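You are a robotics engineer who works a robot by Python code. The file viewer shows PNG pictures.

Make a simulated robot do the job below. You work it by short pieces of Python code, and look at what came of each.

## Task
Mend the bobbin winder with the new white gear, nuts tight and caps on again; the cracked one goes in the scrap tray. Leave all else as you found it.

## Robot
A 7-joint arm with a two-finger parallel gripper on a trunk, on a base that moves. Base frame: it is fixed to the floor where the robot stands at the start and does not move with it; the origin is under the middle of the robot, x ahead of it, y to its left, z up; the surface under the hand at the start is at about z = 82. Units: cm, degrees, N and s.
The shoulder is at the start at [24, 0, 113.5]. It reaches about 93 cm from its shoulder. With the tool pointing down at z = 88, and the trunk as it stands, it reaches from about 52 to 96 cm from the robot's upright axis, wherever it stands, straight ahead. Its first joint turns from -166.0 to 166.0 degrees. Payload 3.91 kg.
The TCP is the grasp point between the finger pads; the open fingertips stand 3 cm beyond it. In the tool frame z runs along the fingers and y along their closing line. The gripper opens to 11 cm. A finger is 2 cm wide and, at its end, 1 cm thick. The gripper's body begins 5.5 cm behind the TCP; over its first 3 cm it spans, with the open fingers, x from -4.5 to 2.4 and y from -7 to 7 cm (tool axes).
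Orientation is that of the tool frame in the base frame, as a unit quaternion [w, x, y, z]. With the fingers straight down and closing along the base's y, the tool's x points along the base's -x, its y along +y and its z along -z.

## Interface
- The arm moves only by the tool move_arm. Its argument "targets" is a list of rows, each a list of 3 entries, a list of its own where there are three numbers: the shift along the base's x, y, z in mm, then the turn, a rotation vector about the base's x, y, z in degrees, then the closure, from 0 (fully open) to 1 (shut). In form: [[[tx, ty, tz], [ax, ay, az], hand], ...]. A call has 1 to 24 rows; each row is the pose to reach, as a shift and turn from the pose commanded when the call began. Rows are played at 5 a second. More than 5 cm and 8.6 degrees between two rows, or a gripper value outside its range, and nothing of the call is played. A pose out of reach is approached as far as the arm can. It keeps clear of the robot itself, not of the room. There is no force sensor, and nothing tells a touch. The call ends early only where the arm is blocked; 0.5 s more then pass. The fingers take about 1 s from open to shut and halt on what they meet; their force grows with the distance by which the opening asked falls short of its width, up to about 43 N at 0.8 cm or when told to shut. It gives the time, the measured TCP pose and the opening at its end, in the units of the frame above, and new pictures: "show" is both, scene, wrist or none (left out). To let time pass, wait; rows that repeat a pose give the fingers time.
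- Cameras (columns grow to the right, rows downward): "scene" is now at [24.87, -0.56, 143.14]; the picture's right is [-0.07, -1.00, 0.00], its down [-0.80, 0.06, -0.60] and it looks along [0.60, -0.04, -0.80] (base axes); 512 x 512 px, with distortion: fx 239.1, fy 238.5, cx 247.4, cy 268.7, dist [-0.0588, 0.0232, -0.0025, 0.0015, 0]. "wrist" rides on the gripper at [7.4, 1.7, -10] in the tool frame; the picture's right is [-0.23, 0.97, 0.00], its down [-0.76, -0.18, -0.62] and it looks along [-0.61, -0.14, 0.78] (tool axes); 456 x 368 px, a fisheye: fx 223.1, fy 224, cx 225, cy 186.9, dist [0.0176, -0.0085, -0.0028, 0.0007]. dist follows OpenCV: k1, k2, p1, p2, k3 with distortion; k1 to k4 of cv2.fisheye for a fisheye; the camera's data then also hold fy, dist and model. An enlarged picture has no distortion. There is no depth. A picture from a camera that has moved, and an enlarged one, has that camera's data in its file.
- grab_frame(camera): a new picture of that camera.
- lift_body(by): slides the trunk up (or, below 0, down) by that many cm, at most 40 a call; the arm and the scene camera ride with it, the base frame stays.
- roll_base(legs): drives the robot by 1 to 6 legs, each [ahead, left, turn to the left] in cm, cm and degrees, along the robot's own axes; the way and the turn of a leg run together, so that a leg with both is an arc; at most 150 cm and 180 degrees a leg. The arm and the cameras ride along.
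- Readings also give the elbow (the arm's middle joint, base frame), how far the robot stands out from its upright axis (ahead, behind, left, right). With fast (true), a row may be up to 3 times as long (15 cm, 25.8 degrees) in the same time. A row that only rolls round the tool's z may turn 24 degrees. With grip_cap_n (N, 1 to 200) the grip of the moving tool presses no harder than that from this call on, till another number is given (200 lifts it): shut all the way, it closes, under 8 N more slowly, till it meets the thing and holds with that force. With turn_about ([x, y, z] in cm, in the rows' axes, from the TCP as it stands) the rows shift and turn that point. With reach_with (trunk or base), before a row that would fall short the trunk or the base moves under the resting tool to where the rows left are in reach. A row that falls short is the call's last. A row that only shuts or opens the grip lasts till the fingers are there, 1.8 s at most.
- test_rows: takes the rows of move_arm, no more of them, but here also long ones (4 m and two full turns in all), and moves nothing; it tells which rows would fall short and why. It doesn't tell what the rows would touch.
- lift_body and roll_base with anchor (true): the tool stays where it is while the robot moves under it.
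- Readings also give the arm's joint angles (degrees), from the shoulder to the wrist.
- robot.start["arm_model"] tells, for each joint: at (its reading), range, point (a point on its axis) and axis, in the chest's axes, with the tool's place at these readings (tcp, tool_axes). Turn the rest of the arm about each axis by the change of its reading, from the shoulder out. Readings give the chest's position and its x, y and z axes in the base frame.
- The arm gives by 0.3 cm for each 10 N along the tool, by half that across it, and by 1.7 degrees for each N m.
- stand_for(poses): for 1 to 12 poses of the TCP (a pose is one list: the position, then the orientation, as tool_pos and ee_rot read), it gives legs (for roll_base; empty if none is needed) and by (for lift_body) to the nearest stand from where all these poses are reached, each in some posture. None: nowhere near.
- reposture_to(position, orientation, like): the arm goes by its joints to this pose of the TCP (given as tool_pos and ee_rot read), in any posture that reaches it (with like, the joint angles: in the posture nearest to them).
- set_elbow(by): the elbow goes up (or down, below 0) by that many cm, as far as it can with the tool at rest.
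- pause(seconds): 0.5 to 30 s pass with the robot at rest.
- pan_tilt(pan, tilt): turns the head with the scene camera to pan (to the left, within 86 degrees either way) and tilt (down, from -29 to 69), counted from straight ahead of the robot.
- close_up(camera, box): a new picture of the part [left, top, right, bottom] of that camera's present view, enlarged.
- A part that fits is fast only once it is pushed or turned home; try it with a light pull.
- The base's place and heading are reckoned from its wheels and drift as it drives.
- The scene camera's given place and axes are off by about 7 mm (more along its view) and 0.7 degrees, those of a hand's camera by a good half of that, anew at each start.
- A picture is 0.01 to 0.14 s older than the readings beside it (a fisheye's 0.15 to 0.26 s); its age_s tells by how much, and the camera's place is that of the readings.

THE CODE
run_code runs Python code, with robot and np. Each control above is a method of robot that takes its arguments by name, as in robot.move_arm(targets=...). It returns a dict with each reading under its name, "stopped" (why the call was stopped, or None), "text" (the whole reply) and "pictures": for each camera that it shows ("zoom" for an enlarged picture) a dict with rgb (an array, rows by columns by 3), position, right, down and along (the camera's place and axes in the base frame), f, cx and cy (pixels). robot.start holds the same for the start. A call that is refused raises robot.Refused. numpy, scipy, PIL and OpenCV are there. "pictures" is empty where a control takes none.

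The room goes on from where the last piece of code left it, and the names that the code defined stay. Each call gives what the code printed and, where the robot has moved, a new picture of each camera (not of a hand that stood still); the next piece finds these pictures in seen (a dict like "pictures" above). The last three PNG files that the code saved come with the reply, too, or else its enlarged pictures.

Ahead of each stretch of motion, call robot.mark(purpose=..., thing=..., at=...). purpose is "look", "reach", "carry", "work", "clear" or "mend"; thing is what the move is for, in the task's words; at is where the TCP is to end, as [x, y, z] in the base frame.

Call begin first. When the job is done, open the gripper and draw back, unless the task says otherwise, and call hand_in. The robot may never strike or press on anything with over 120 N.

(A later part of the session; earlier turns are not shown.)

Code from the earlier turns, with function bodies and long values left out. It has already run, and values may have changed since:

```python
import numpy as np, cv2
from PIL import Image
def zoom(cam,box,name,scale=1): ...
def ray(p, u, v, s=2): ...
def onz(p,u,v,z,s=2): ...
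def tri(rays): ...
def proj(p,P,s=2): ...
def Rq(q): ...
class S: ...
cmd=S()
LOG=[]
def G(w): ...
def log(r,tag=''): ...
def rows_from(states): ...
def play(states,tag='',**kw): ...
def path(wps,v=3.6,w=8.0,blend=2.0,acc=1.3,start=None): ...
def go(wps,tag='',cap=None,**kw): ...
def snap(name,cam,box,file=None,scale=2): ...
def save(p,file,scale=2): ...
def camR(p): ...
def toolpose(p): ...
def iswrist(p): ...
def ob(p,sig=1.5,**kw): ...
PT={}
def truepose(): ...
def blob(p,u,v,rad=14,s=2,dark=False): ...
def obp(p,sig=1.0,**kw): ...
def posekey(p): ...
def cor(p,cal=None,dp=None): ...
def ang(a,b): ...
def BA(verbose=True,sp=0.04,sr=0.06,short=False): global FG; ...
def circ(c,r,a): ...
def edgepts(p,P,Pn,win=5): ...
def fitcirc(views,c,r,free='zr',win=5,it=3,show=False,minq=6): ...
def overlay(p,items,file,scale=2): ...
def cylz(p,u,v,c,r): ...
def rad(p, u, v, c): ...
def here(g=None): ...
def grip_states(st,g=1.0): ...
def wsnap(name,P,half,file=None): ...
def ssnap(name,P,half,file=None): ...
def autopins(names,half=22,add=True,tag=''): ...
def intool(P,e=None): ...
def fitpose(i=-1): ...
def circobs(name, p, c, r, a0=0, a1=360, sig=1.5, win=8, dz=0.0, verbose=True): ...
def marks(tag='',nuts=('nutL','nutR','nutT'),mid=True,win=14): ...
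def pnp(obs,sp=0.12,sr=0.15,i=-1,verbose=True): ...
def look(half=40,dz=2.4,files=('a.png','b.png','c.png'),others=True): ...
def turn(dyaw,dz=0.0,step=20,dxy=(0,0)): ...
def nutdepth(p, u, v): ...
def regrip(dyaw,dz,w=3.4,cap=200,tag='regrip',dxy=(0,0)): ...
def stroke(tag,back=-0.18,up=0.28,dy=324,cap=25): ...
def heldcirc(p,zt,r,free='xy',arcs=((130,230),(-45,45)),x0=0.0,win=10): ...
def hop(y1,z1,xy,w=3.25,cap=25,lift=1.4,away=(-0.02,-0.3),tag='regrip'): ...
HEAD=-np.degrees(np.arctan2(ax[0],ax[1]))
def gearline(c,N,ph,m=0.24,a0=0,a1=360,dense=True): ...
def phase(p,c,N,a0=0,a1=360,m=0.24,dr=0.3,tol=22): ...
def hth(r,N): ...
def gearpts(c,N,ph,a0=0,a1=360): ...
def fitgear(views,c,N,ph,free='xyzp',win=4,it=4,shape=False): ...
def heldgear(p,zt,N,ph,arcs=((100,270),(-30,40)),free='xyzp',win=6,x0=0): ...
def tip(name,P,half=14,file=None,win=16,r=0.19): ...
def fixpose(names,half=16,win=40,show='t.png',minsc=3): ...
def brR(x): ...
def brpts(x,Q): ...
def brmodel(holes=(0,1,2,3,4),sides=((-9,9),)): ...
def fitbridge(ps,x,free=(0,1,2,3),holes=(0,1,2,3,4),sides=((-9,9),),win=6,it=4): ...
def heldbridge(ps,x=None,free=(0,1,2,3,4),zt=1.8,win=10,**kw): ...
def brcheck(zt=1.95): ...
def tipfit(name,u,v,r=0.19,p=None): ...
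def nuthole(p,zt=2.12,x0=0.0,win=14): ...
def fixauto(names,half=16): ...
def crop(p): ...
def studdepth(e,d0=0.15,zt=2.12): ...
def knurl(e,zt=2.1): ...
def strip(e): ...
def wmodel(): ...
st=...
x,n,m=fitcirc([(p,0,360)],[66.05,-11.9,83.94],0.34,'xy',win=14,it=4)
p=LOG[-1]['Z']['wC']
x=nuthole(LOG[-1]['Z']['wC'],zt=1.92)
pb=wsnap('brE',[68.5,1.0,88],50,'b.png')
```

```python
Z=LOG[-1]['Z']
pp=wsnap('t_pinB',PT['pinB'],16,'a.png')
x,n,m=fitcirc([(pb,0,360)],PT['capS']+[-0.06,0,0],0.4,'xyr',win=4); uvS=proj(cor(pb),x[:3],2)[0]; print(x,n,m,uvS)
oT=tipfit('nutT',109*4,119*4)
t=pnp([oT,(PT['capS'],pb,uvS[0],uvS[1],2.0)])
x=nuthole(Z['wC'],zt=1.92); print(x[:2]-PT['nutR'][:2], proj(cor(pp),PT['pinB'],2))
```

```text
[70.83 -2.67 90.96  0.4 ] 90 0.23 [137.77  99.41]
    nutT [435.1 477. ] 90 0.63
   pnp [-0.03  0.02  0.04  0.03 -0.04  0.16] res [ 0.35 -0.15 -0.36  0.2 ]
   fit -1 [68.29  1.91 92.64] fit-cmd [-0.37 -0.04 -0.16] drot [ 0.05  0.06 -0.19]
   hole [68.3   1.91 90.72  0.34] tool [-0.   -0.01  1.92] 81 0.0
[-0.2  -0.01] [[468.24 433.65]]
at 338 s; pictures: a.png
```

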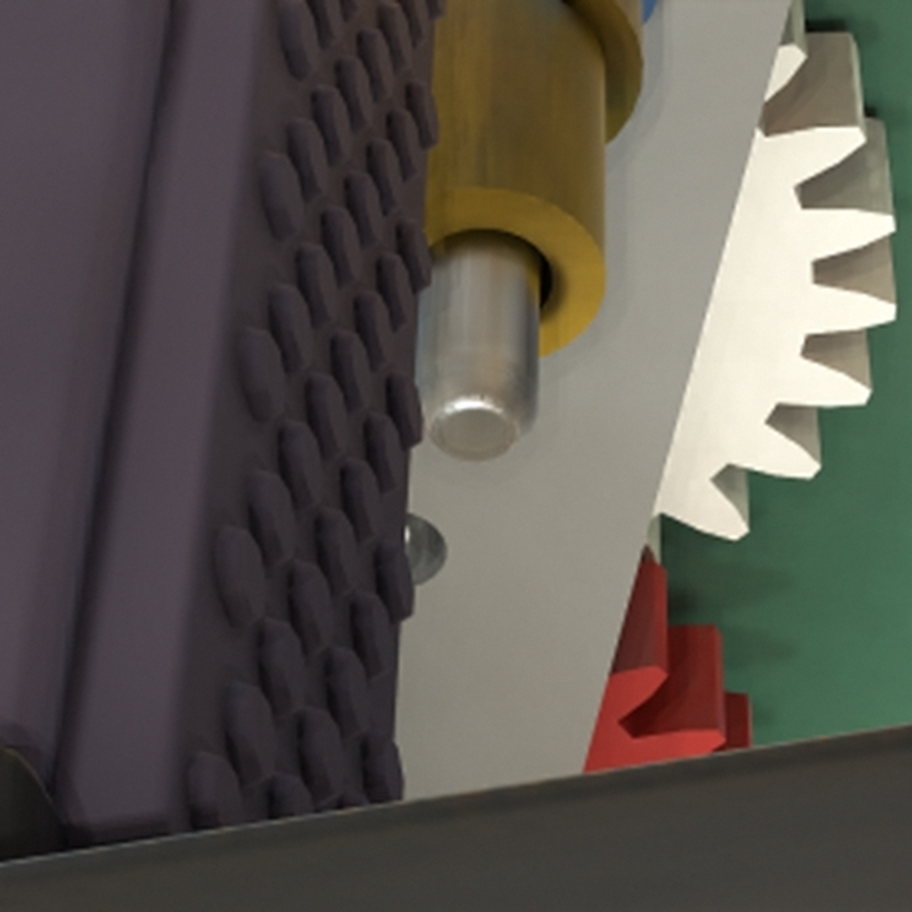

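```python
def fixR(zt=1.92):
    t=look(); Z=LOG[-1]['Z']
    oT,sc=tip('nutT',PT['nutT'],16,win=40)
    pS=wsnap('t_capS',PT['capS'],22); x,n,m=fitcirc([(pS,0,360)],PT['capS'],0.4,'xy',win=20,it=5); uvS=proj(cor(pS),x[:3],2)[0]
    print('   nutT',round(sc,1),'capS',n,m)
    t=pnp([oT,(PT['capS'],pS,uvS[0],uvS[1],3.0)])
    x=nuthole(Z['wC'],zt=zt); print('   off',x[:2]-PT['nutR'][:2],'top',round(x[2],2)); return x
go([(68.8,1.96,92.6,110,1.0,0.3)],'nutR align')
robot.pause(seconds=0.5)
x=fixR()
```

```text
[137] nutR align t=339.0 cmd=[68.8   1.96 92.6 ] yaw=110.0 read-cmd=[-0.37 -0.03  0.04] drot=[ 0.   0.  -0.3] w=2.21 J=[ -60.2   84.7   91.4  114.9  -84.6  -90.9 -164.5] chestz=116.19 stopped=None
   true [68.6   1.96 92.39] true-cmd [-0.2   0.   -0.21] drot [ 0.07 -0.05 -0.35]
   nutT 33.5 capS 90 0.44
   pnp [-0.08  0.01  0.12 -0.05 -0.06  0.08] res [ 0.21 -0.54 -0.13  0.44]
   fit -1 [68.53  1.89 92.46] fit-cmd [-0.27 -0.07 -0.14] drot [-0.01 -0.04 -0.24]
   hole [68.54  1.89 90.54  0.34] tool [-0.   -0.01  1.92] 78 0.0
   off [ 0.04 -0.02] top 90.54
at 340 s; pictures: scene, wrist, a.png
```

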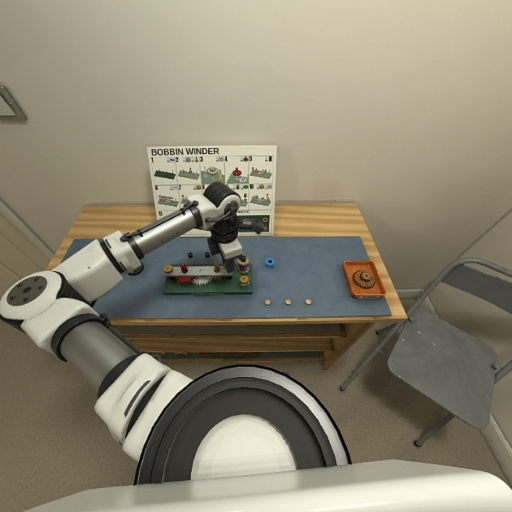

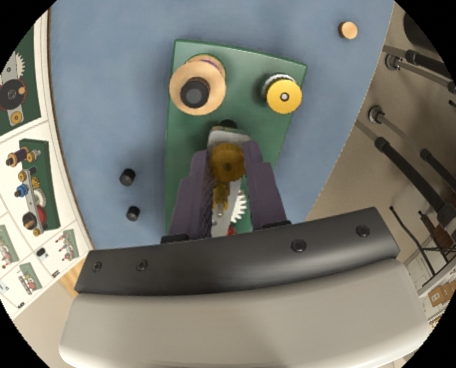

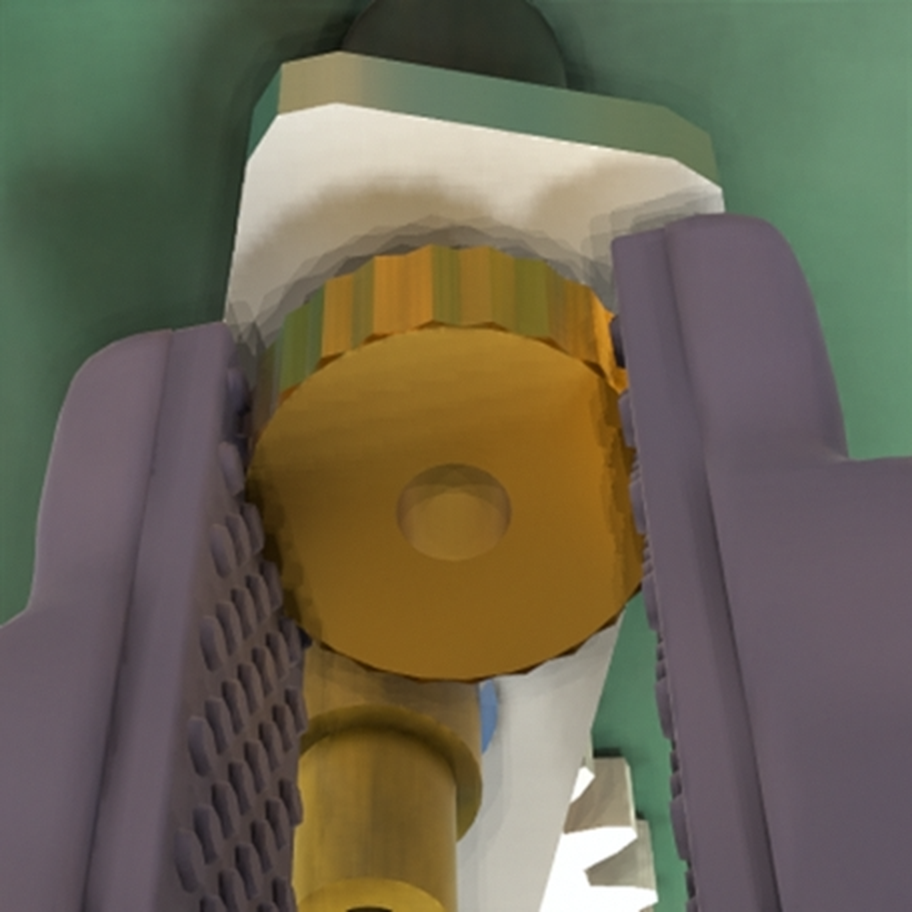

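```python
go([(68.73,1.97,91.5,110,1.0,0.4)],'nutR on stud')
robot.pause(seconds=0.5)
x=fixR()
```

```text
[138] nutR on stud t=340.4 cmd=[68.73  1.97 91.5 ] yaw=110.0 read-cmd=[-0.26  0.06  0.09] drot=[-0.03  0.16 -0.3 ] w=2.21 J=[ -60.3   83.9   92.4  114.7  -83.5  -90.4 -164.3] chestz=116.19 stopped=None
   true [68.45  1.82 91.49] true-cmd [-0.28 -0.15 -0.01] drot [ 0.11  0.03 -0.37]
   nutT 34.9 capS 90 0.61
   pnp [-0.02 -0.06  0.1   0.03  0.12 -0.01] res [-0.11 -0.53  0.06  0.46]
   fit -1 [68.48  1.94 91.47] fit-cmd [-0.25 -0.03 -0.03] drot [ 0.09 -0.04 -0.27]
   hole [68.49  1.95 89.55  0.34] tool [-0.   -0.01  1.92] 66 0.01
   off [-0.01  0.03] top 89.55
at 341 s; pictures: scene, wrist, a.png
```

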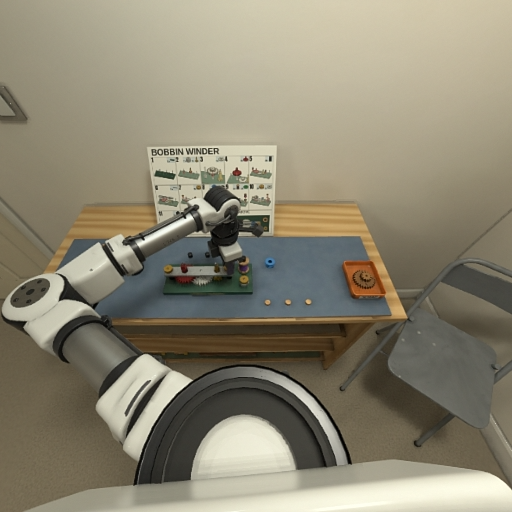

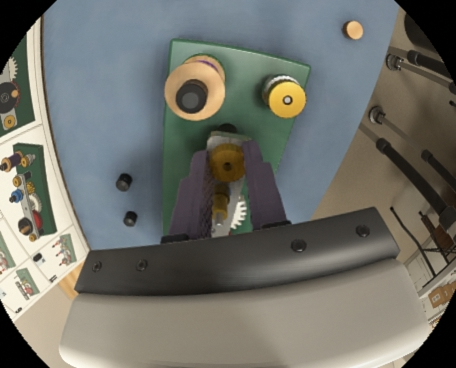

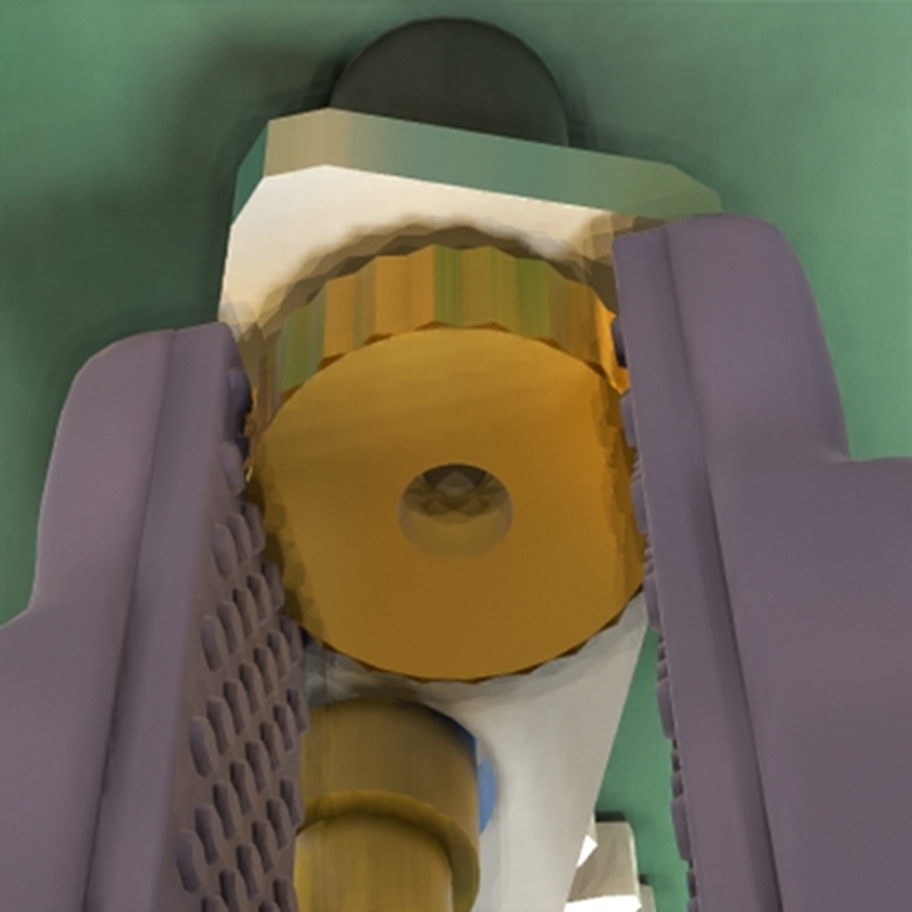

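```python
robot.mark(purpose='work',thing='right nut',at=[68.69,1.96,91.35])
play(turn(-333,dz=-0.09,step=21,dxy=(-0.04,0)),'nutR in 1')
robot.pause(seconds=0.5)
t=look(); print(studdepth(LOG[-1],0.39,zt=1.92))
```

```text
[139] nutR in 1 t=344.9 cmd=[68.69  1.97 91.41] yaw=-223.0 read-cmd=[-0.16  0.07  0.04] drot=[-0.02  0.26 -0.18] w=2.21 J=[-59.7  89.9  96.7 114.6 -87.3 -84.  168.1] chestz=116.3 stopped=None
   true [68.29  1.9  91.41] true-cmd [-0.4  -0.07 -0.  ] drot [-0.02  0.15 -0.18]
(np.float64(0.395), 0.22, 0.27)
at 345 s; pictures: scene, wrist, a.png
```

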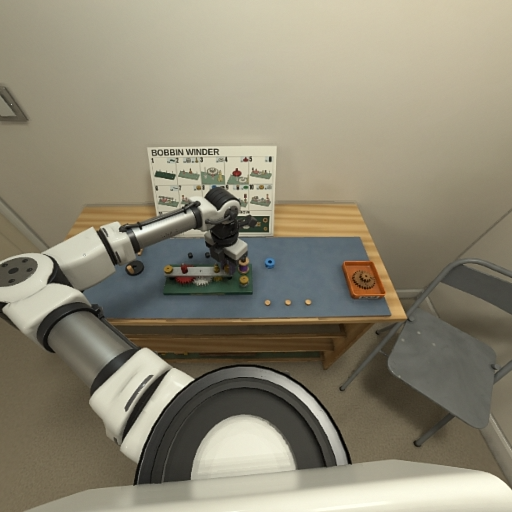

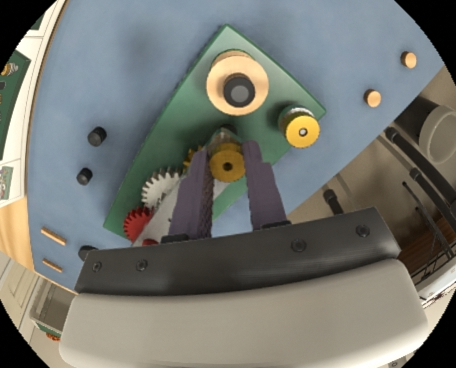

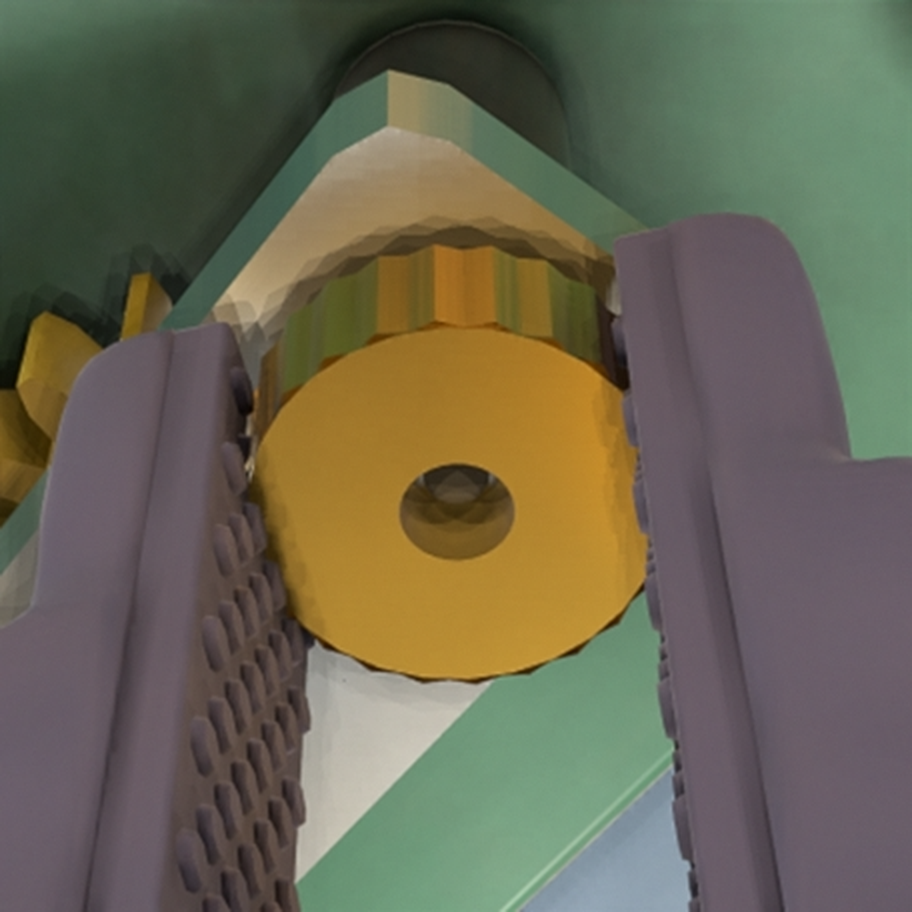

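```python
def hop2(y1,z1,xy,w=3.25,cap=25,lift=1.4,away=(-0.02,-0.3),tag='regrip'):
    """time-reverse of hop: rise first, roll back clear of the yellow shaft, sink during the last of the roll"""
    play([here(G(w))],'open')
    y0=cmd.yaw; x0,yy0,z0=cmd.p; D=y1-y0; zt=max(z0,z1)+lift
    n=int(np.ceil(abs(D)/24.0))+2
    wg=np.ones(n); wg[0]=0.25;wg[1]=0.7;wg[-2]=0.75;wg[-1]=0.3; s=np.cumsum(wg)/wg.sum()
    st=[(x0,yy0,z0+0.3*(zt-z0),y0,G(w)),(x0,yy0,z0+0.8*(zt-z0),y0,G(w))]
    for i,a in enumerate(s):
        j=n-1-i
        z=z1+(zt-z1)*[0.1,0.5,0.9,1][min(j,3)]
        k=min([0.5,1][min(i,1)],[0,0,0,0.5,1][min(j,4)])
        st.append((xy[0]+k*away[0],xy[1]+k*away[1],z,y0+D*a,G(w)))
    st+=[(xy[0],xy[1],z1,y1,G(w))]
    play(st,'hop',fast=True)
    return play([here(1.0)],tag,grip_cap_n=cap)
hop2(92,91.66,(68.69,1.97))
play(turn(-315,dz=-0.09,step=22),'nutR in 2')
robot.pause(seconds=0.5)
t=look(); print(studdepth(LOG[-1],0.31,zt=2.08))
```

```text
[140] open t=346.1 cmd=[68.69  1.97 91.41] yaw=-223.0 read-cmd=[-0.1   0.05  0.  ] drot=[ 0.    0.   -0.18] w=3.21 J=[-59.4  91.4  97.6 114.4 -88.2 -82.5 168.3] chestz=116.29 stopped=None
[141] hop t=350.3 cmd=[68.69  1.97 91.66] yaw=92.0 read-cmd=[-0.14  0.05 -0.13] drot=[ 0.24  0.09 -0.22] w=3.21 J=[ -59.5   92.8   96.9  114.9  -89.5  -82.8 -147. ] chestz=115.58 stopped=None
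[142] regrip t=351.2 cmd=[68.69  1.97 91.66] yaw=92.0 read-cmd=[-0.15  0.05 -0.13] drot=[ 0.24  0.09 -0.22] w=2.22 J=[ -59.6   92.8   96.9  114.9  -89.5  -82.8 -147. ] chestz=115.58 stopped=None
[143] nutR in 2 t=355.0 cmd=[68.69  1.97 91.57] yaw=-223.0 read-cmd=[-0.24  0.01 -0.03] drot=[ 0.04  0.11 -0.07] w=2.22 J=[-59.5  93.2  97.2 114.9 -90.  -82.4 167.9] chestz=115.37 stopped=None
   true [68.33  2.14 91.46] true-cmd [-0.36  0.17 -0.11] drot [ 0.21  0.2  -0.14]
(np.float64(0.303), 0.13, 0.01)
at 355 s; pictures: scene, wrist, a.png
```

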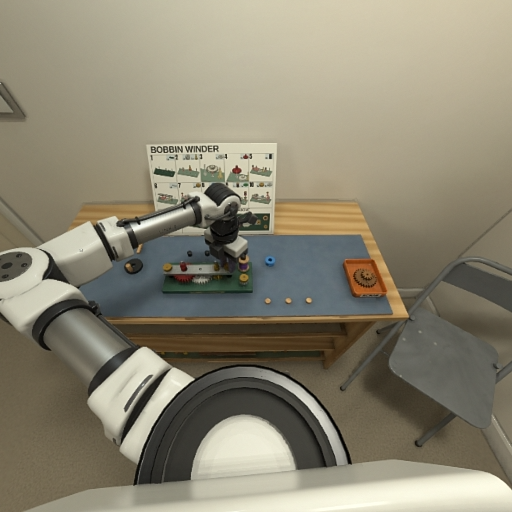

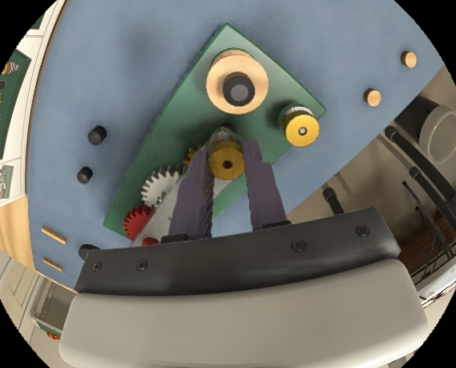

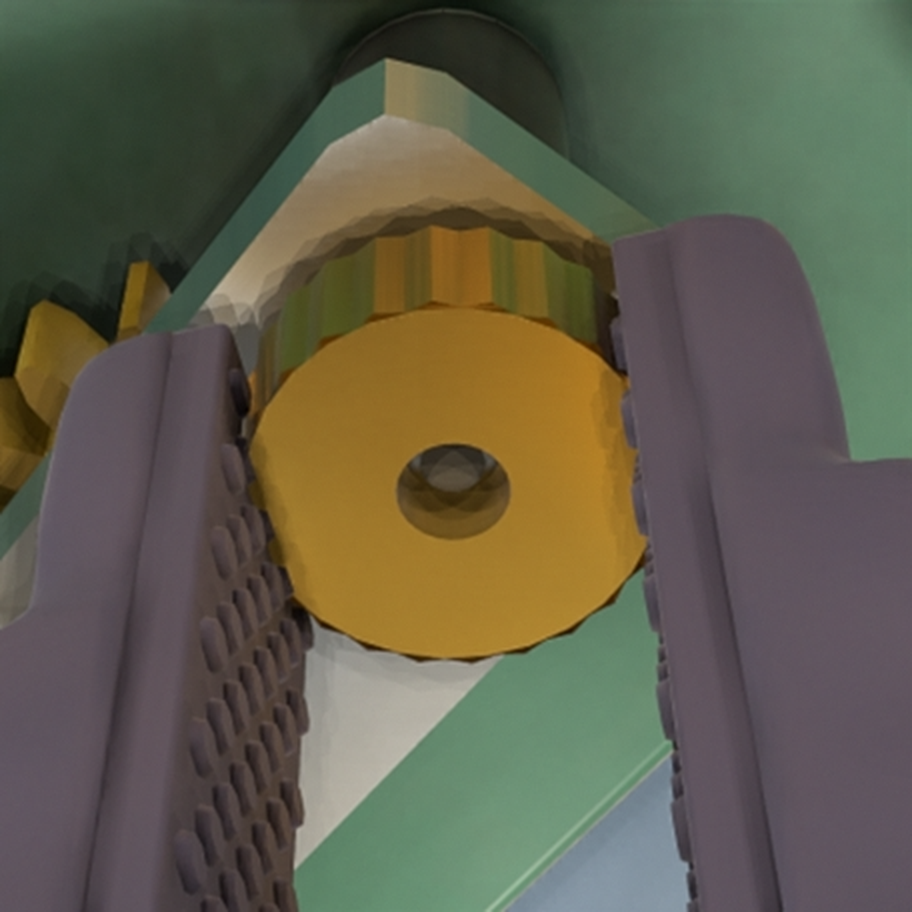

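```python
for k,z1,d in ((3,91.56,0.215),(4,91.47,0.13)):
    hop2(92,z1,(68.69,1.97))
    play(turn(-315,dz=-0.09,step=22),'nutR in %d'%k)
    if k==4: robot.pause(seconds=0.5)
    t=look(); print(studdepth(LOG[-1],d,zt=2.1))
```

```text
[144] open t=356.0 cmd=[68.69  1.97 91.57] yaw=-223.0 read-cmd=[ 0.    0.01 -0.03] drot=[ 0.19  0.17 -0.18] w=3.2 J=[-59.4  93.2  97.1 114.7 -89.9 -82.4 168.2] chestz=115.37 stopped=None
[145] hop t=360.1 cmd=[68.69  1.97 91.56] yaw=92.0 read-cmd=[-0.01  0.09 -0.06] drot=[0.08 0.08 0.11] w=3.2 J=[ -58.7   97.7  100.7  114.6  -92.8  -77.4 -147. ] chestz=115.62 stopped=None
[146] regrip t=361.1 cmd=[68.69  1.97 91.56] yaw=92.0 read-cmd=[-0.05  0.09 -0.04] drot=[0.08 0.08 0.11] w=2.2 J=[ -58.7   97.7  100.7  114.6  -92.8  -77.4 -147. ] chestz=115.62 stopped=None
[147] nutR in 3 t=364.9 cmd=[68.69  1.97 91.47] yaw=-223.0 read-cmd=[-0.28  0.18 -0.05] drot=[ 0.19  0.17 -0.07] w=2.21 J=[-59.3  95.2  98.2 114.9 -91.3 -80.6 167.8] chestz=115.03 stopped=None
   true [68.32  2.08 91.39] true-cmd [-0.37  0.11 -0.08] drot [0.27 0.16 0.07]
(np.float64(0.212), 0.01, 0.01)
[148] open t=365.6 cmd=[68.69  1.97 91.47] yaw=-223.0 read-cmd=[-0.11 -0.14 -0.06] drot=[ 0.26  0.02 -0.18] w=3.22 J=[-59.1  95.3  98.1 114.8 -91.4 -80.7 167.9] chestz=115.04 stopped=None
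[149] hop t=369.9 cmd=[68.69  1.97 91.47] yaw=92.0 read-cmd=[-0.21  0.   -0.06] drot=[ 0.16  0.33 -0.22] w=3.22 J=[ -56.9  105.7  105.4  114.7  -98.6  -70.1 -145.9] chestz=114.88 stopped=None
[150] regrip t=370.9 cmd=[68.69  1.97 91.47] yaw=92.0 read-cmd=[-0.24  0.   -0.03] drot=[ 0.16  0.16 -0.14] w=2.22 J=[ -57.   105.7  105.3  114.8  -98.5  -70.1 -146. ] chestz=114.88 stopped=None
[151] nutR in 4 t=374.7 cmd=[68.69  1.97 91.38] yaw=-223.0 read-cmd=[-0.08 -0.03 -0.05] drot=[-0.06  0.15 -0.18] w=2.22 J=[-59.1  95.8  99.  114.7 -91.6 -79.5 168.2] chestz=115.2 stopped=None
   true [68.45  1.98 91.27] true-cmd [-0.24  0.01 -0.11] drot [ 0.09  0.26 -0.24]
(np.float64(0.122), 0.01, 0.0)
at 375 s; pictures: scene, wrist, a.png
```

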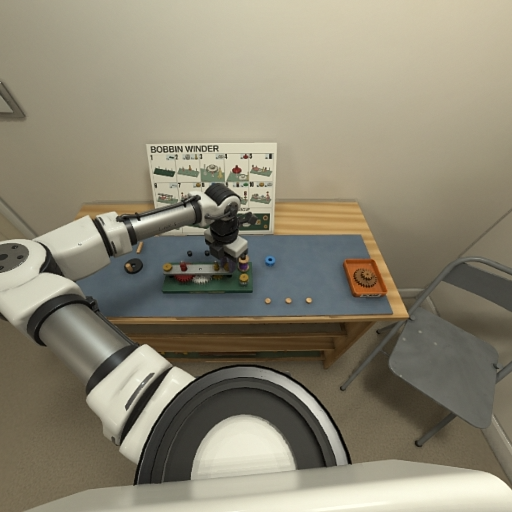

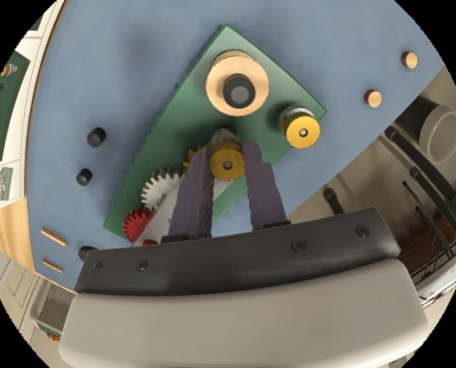

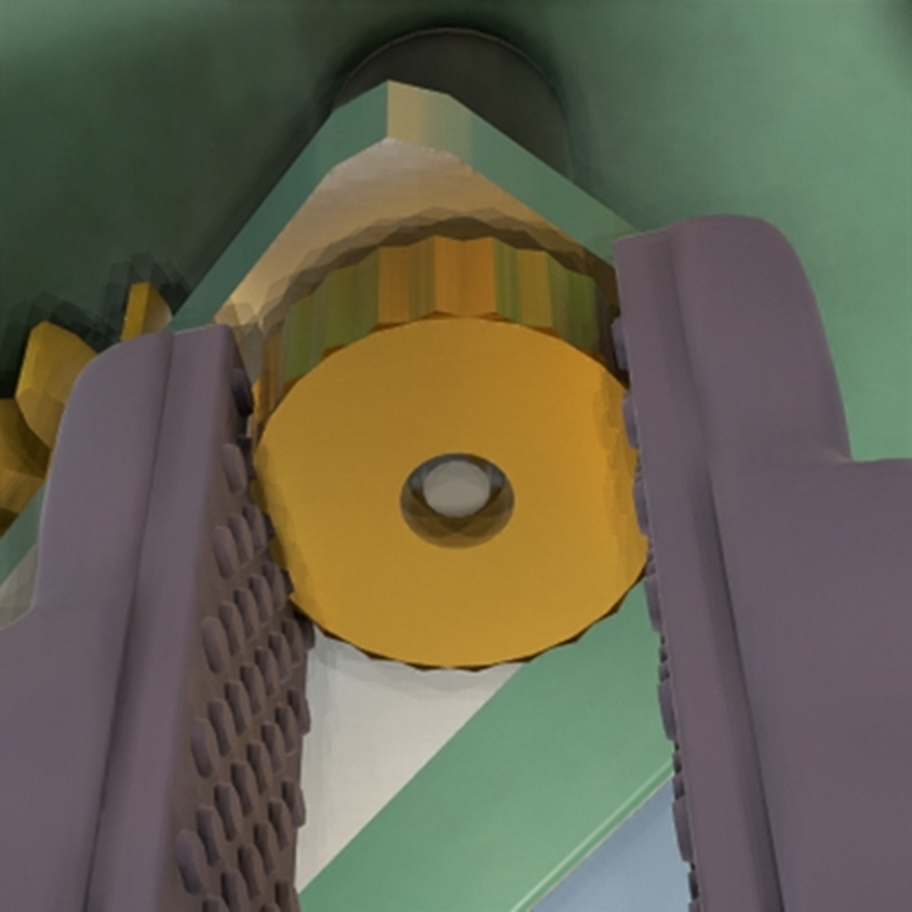

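```python
hop2(92,91.42,(68.69,1.97),cap=200)
play([here(1.0)]+turn(-200,dz=-0.05,step=18),'nutR in 5')
robot.pause(seconds=0.5)
t=look(); print(studdepth(LOG[-1],0.075,zt=2.1))
```

```text
[152] open t=376.1 cmd=[68.69  1.97 91.38] yaw=-223.0 read-cmd=[-0.03 -0.03 -0.03] drot=[-0.06  0.15 -0.07] w=3.2 J=[-59.1  95.8  99.  114.7 -91.6 -79.5 168.1] chestz=115.19 stopped=None
[153] hop t=380.2 cmd=[68.69  1.97 91.42] yaw=92.0 read-cmd=[-0.03 -0.07 -0.06] drot=[0.16 0.   0.27] w=3.2 J=[ -56.5  107.2  106.5  114.8  -99.6  -68.4 -146.1] chestz=114.97 stopped=None
[154] regrip t=381.0 cmd=[68.69  1.97 91.42] yaw=92.0 read-cmd=[-0.08 -0.06 -0.07] drot=[0.16 0.   0.27] w=2.17 J=[ -56.4  107.7  106.9  114.8 -100.   -67.9 -146. ] chestz=114.95 stopped=None
[155] nutR in 5 t=384.4 cmd=[68.69  1.97 91.37] yaw=-108.0 read-cmd=[-0.06  0.02 -0.06] drot=[0.19 0.13 1.26] w=2.18 J=[-58.5  99.1 101.  114.7 -93.9 -76.6  52. ] chestz=115.0 stopped=None
   true [68.57  1.95 91.25] true-cmd [-0.12 -0.02 -0.12] drot [0.24 0.12 0.85]
(np.float64(0.07), 0.25, 0.04)
at 385 s; pictures: scene, wrist, a.png
```

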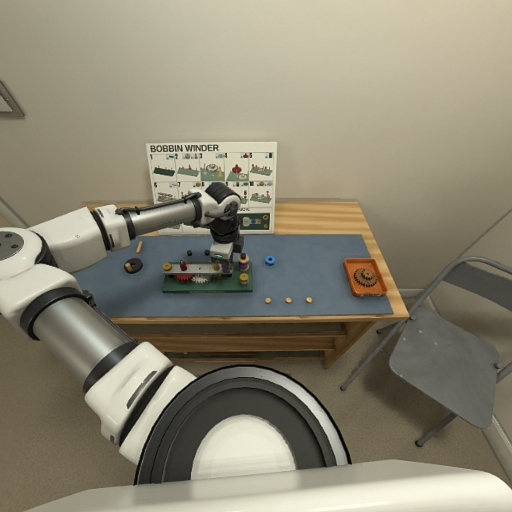

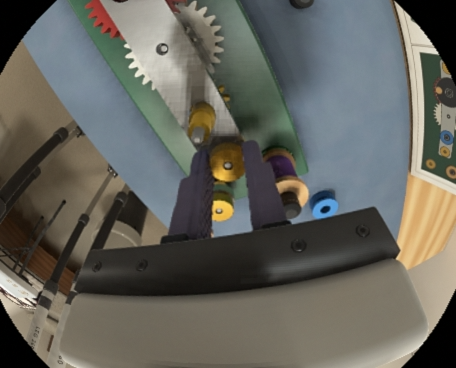

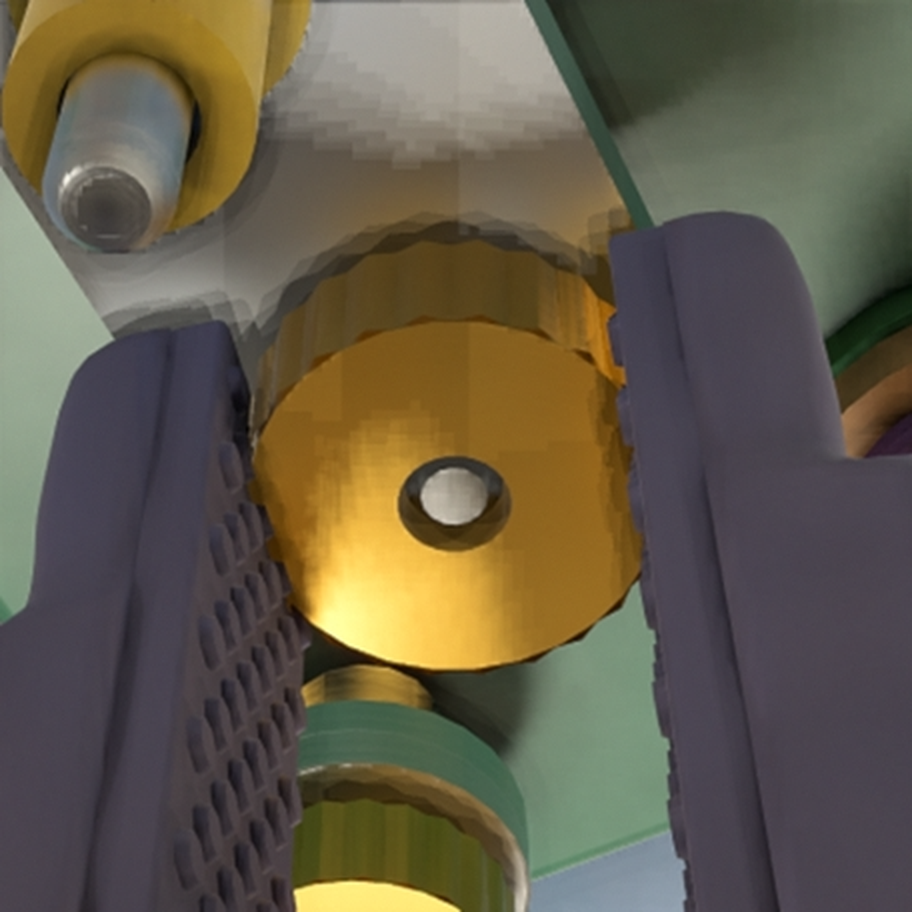

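```python
play(turn(-16,dz=0.0,step=6),'nutR in 6')
robot.pause(seconds=0.5)
t=look(); print(studdepth(LOG[-1],0.07,zt=2.1))
ps=ssnap('sW',[69,9,85],62)
overlay(ps,wmodel()+[brpts(np.array([69.07,10.84,88,HEAD,0,0]),brmodel()[0])],'b.png')
for e in LOG[:23]: print(e['tag'],e['p'],round(e['yaw'],1),e['w'],np.round(np.array(e['pos'])-e['p'],2),e.get('t'),list(e['Z'].keys()))
```

```text
[156] nutR in 6 t=386.5 cmd=[68.69  1.97 91.37] yaw=-124.0 read-cmd=[-0.09 -0.05 -0.05] drot=[-0.11  0.2   0.62] w=2.31 J=[-58.7  98.3 100.7 114.8 -93.4 -76.9  68.6] chestz=115.33 stopped=None
   true [68.41  1.87 91.27] true-cmd [-0.28 -0.1  -0.1 ] drot [-0.15  0.24  0.48]
(np.float64(0.072), 0.26, 0.01)
start [ 56.68  42.39 111.73] 0.0 11.01 [0. 0. 0.] [ 56.86  42.51 111.71] ['s0_L', 's0_R', 'w0', 's0_G', 'w0_G', 'w0_B', 'w0_fL', 'w0_fR', 's_bars', 's_discs', 's_tray', 'w_far', 'w_mid', 'w_R', 'w_corner']
way in [ 65.5  24.  103. ] 0.0 7.4 [0.23 0.06 0.  ] [ 65.75  24.04 102.92] ['wL', 'wR', 'wG', 'fL', 'fR', 's_f', 'wD']
above cap C [69.37 14.8  97.5 ] 0.0 3.23 [-0.07  0.13  0.05] [69.27 14.79 97.36] ['full', 'wC', 'wR', 'wL', 'wT', 'wG', 'wGears', 'wBars', 'wD', 'sF', 'wC2', 'sF2']
grip cap C [69.49 14.95 93.9 ] 0.0 1.53 [-0.18  0.03 -0.11] [69.33 14.96 93.71] ['full', 'wC', 'sC', 'p_nutL', 'p_mid', 'p_nutR', 'p_nutT']
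pull cap C [69.49 14.95 96.4 ] 0.0 1.53 [-0.2   0.11  0.03] [69.37 14.98 96.28] ['full', 'wC', 'sC']
cap C on mat [79.5  15.   85.92] 0.0 1.53 [-0.27  0.03 -0.09] [79.17 15.03 85.84] ['full', 'wC', 'sC']
release [79.5  15.   85.92] 0.0 3.01 [-0.26  0.02 -0.09] None []
at cap B [68.95  5.34 93.92] 0.0 3.01 [-0.27  0.09 -0.07] [68.76  5.33 93.88] ['full', 'p_nutL', 'p_mid', 'p_nutT', 'wC', 'sC']
grip cap B [68.95  5.34 93.92] 0.0 1.51 [-0.27  0.14 -0.03] None []
pull cap B [68.95  5.34 96.4 ] 0.0 1.51 [-0.18  0.06  0.05] [68.91  5.32 96.43] ['full', 'wC', 'sC']
cap B on mat [79.2   9.   86.03] 0.0 1.51 [-0.21 -0.04  0.03] [79.    9.09 85.97] ['full', 'wC']
release [79.2   9.   86.03] 0.0 3.02 [-0.1   0.2  -0.16] None []
above bobbin [68.95  5.38 95.3 ] -64.0 4.42 [-0.09 -0.02 -0.21] [68.91  5.32 95.12] ['full', 'wC', 'wM', 'sC', 'p_capS', 'p_caps']
grip bobbin [68.83  5.42 92.19] -64.0 3.0 [-0.06 -0.06  0.04] [68.68  5.22 92.11] ['full', 'wC', 'sC', 'wM']
lift bobbin [68.92  5.48 96.2 ] -64.0 3.0 [-0.1  -0.17 -0.13] [68.81  5.28 96.25] ['full', 'wC', 'sC']
bobbin on mat [ 74.   -11.5   85.88] -64.0 3.0 [-0.15 -0.01  0.06] [ 73.88 -11.59  85.94] ['full', 'wC', 'sC']
release [ 74.   -11.5   85.88] -64.0 4.39 [-0.17 -0.01  0.04] None []
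at crank [69.5  15.05 92.58] -64.0 7.22 [-0.18  0.04 -0.16] [69.31 14.94 92.44] ['full', 'wC', 'wL', 'wR']
grip crank [69.57 15.02 92.58] -64.0 5.68 [-0.12 -0.05  0.01] [69.46 14.94 92.44] ['full', 'wC', 'wL']
lift crank [69.53 15.   96.3 ] -64.0 5.68 [-0.17 -0.1   0.05] [69.46 14.84 96.15] ['full', 'wC', 'sC']
crank on mat [75.5  33.   85.88] -64.0 5.68 [-0.22  0.16  0.04] [75.44 33.02 85.9 ] ['full', 'wC', 'sC', 'wG']
release [75.5  33.   85.88] -64.0 7.18 [-0.22  0.16  0.04] None []
above nut L [69.82 19.8  93.4 ] -188.0 3.81 [-0.08 -0.06  0.06] [69.8  19.62 93.45] ['full', 'wC', 'wM', 'wR']
at 387 s; pictures: scene, wrist, a.png, b.png
```

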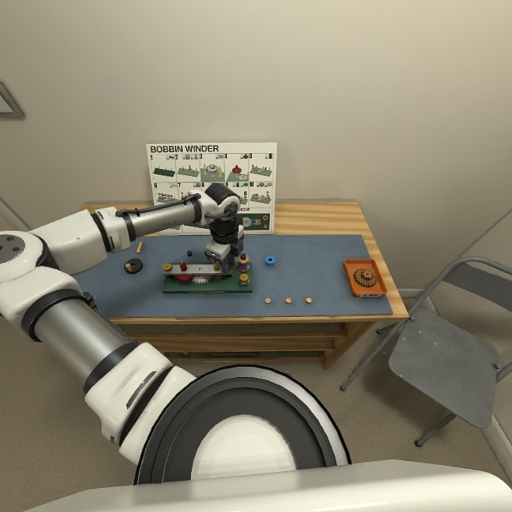

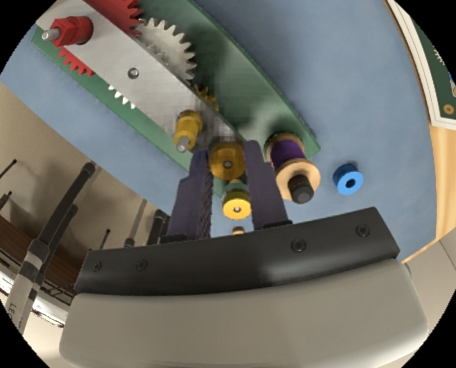

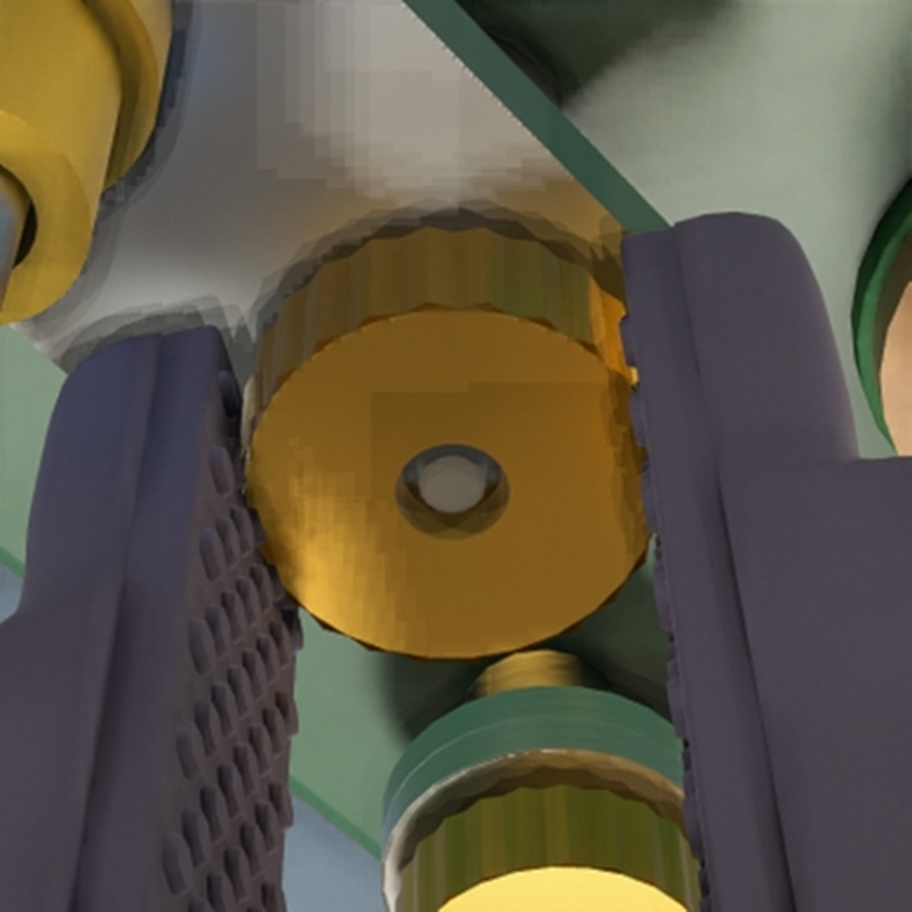

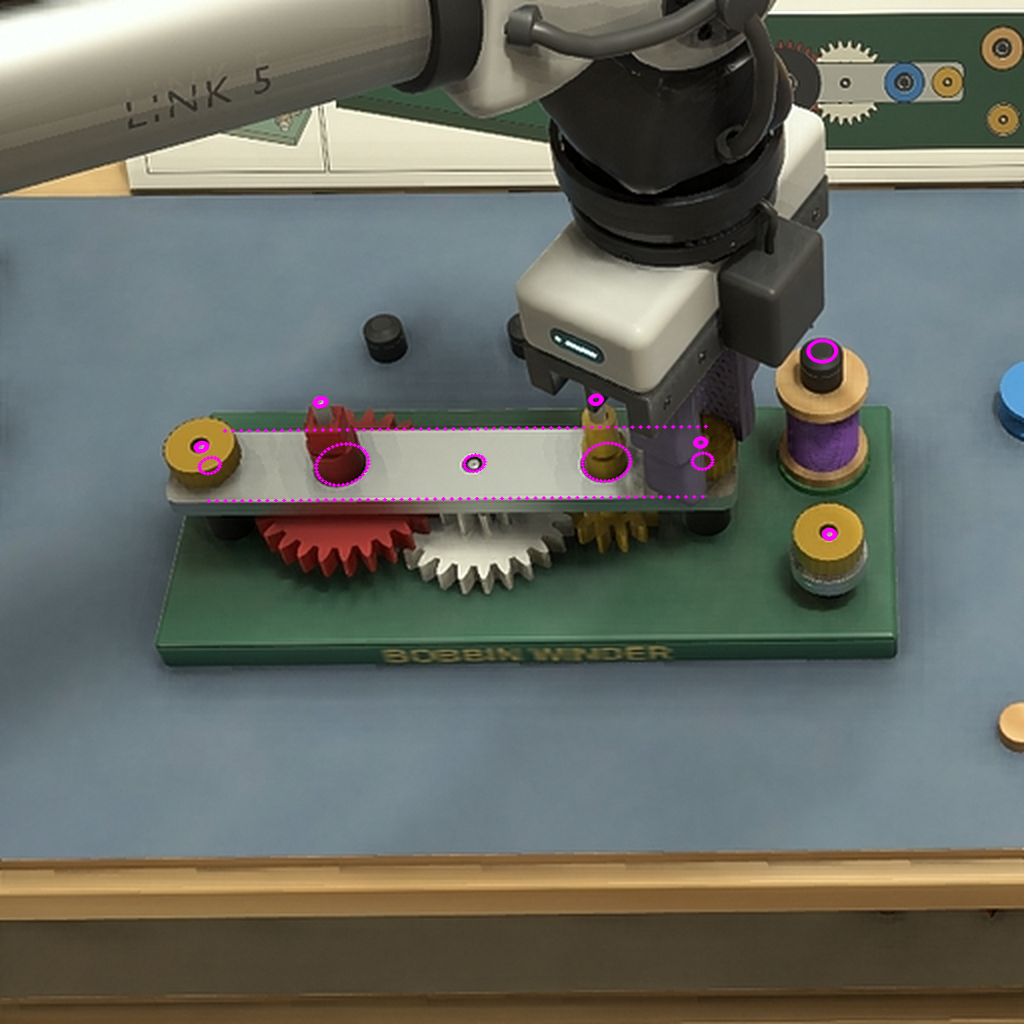

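```python
r=robot.grab_frame(camera='scene')['pictures']['scene']
print([ (i,e['tag'],list(e['Z'].keys())) for i,e in enumerate(LOG) if any(k.startswith('s0') or k.startswith('sh') for k in e['Z'])])
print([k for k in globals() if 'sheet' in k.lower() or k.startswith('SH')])
p=robot.close_up(camera='scene',box=[145,175,215,245])['pictures']['zoom']; Image.fromarray(p['rgb']).resize((900,900),Image.LANCZOS).save('a.png')
p=robot.close_up(camera='wrist',box=[356,20,456,200])['pictures']['zoom']; Image.fromarray(p['rgb']).save('b.png')
import os; print([f for f in os.listdir('.') if f.endswith('.png')])
```

```text
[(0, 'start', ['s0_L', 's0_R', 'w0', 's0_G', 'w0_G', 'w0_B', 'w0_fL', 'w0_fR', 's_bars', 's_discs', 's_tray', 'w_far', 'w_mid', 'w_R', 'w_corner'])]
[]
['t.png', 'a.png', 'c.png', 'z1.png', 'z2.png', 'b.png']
at 387 s; pictures: a.png, b.png
```

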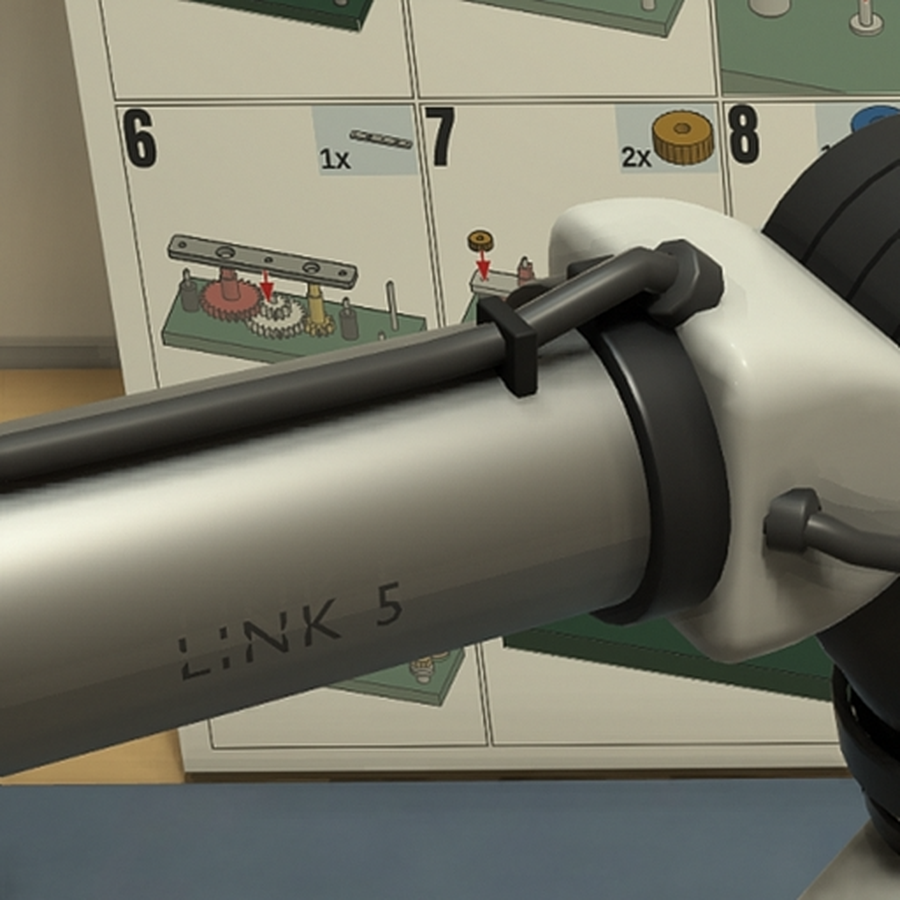

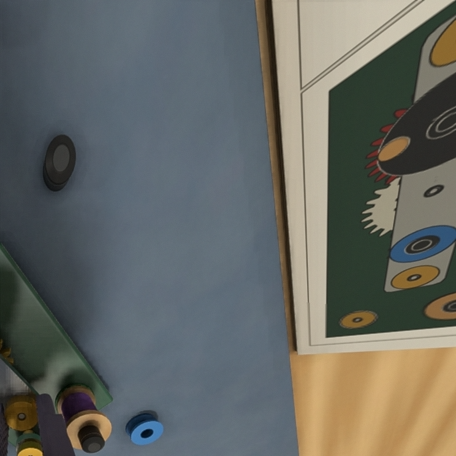

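```python
robot.mark(purpose='clear',thing='right nut',at=[68.69,1.97,96.0])
play([here(G(3.3))],'open')
robot.mark(purpose='reach',thing='bobbin',at=[74.0,-11.5,85.9])
go([(68.69,1.97,96.3,-124,G(3.3),2.3),(74.02,-11.5,96.3,-70,G(4.6),3.2),(74.02,-11.5,88.6,-64,G(4.6),2.0)],'above bobbin 2',blend=1.4)
robot.pause(seconds=0.5)
t,_=truepose()
p=wsnap('bob',[73.9,-11.55,84.2],50,'a.png')
x,n,m=fitcirc([(p,0,360)],[73.9,-11.55,84.24],1.6,'xy',win=16,it=4); print(x,n,m)
x,n,m=fitcirc([(p,0,360)],x[:3],1.6,'xyz',win=5,it=4); print(x,n,m,x[:3]-t)
print(fitcirc([(p,0,360)],x[:3],0.64,'r',win=6,it=4))
```

```text
[157] open t=388.5 cmd=[68.69  1.97 91.37] yaw=-124.0 read-cmd=[-0.3  -0.06  0.04] drot=[-0.26  0.25  0.05] w=3.32 J=[-58.8  98.3 100.6 114.9 -93.4 -77.   69.1] chestz=115.33 stopped=None
[158] above bobbin 2 t=391.7 cmd=[ 74.02 -11.5   88.6 ] yaw=-64.0 read-cmd=[0.02 0.04 0.12] drot=[ 0.26 -0.02 -0.27] w=4.5 J=[-34.7  98.9 106.4 100.1 -96.1 -72.6   0.9] chestz=115.15 stopped=None
   true [ 74.05 -11.52  88.64] true-cmd [ 0.03 -0.02  0.04] drot [ 0.14  0.04 -0.16]
[ 73.89 -11.55  84.24   1.6 ] 83 0.75
[ 73.87 -11.46  84.37   1.6 ] 86 0.25 [-0.18  0.06 -4.27]
(array([ 73.87, -11.46,  84.37,   0.65]), 90, 0.0)
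at 392 s; pictures: scene, wrist, a.png
```

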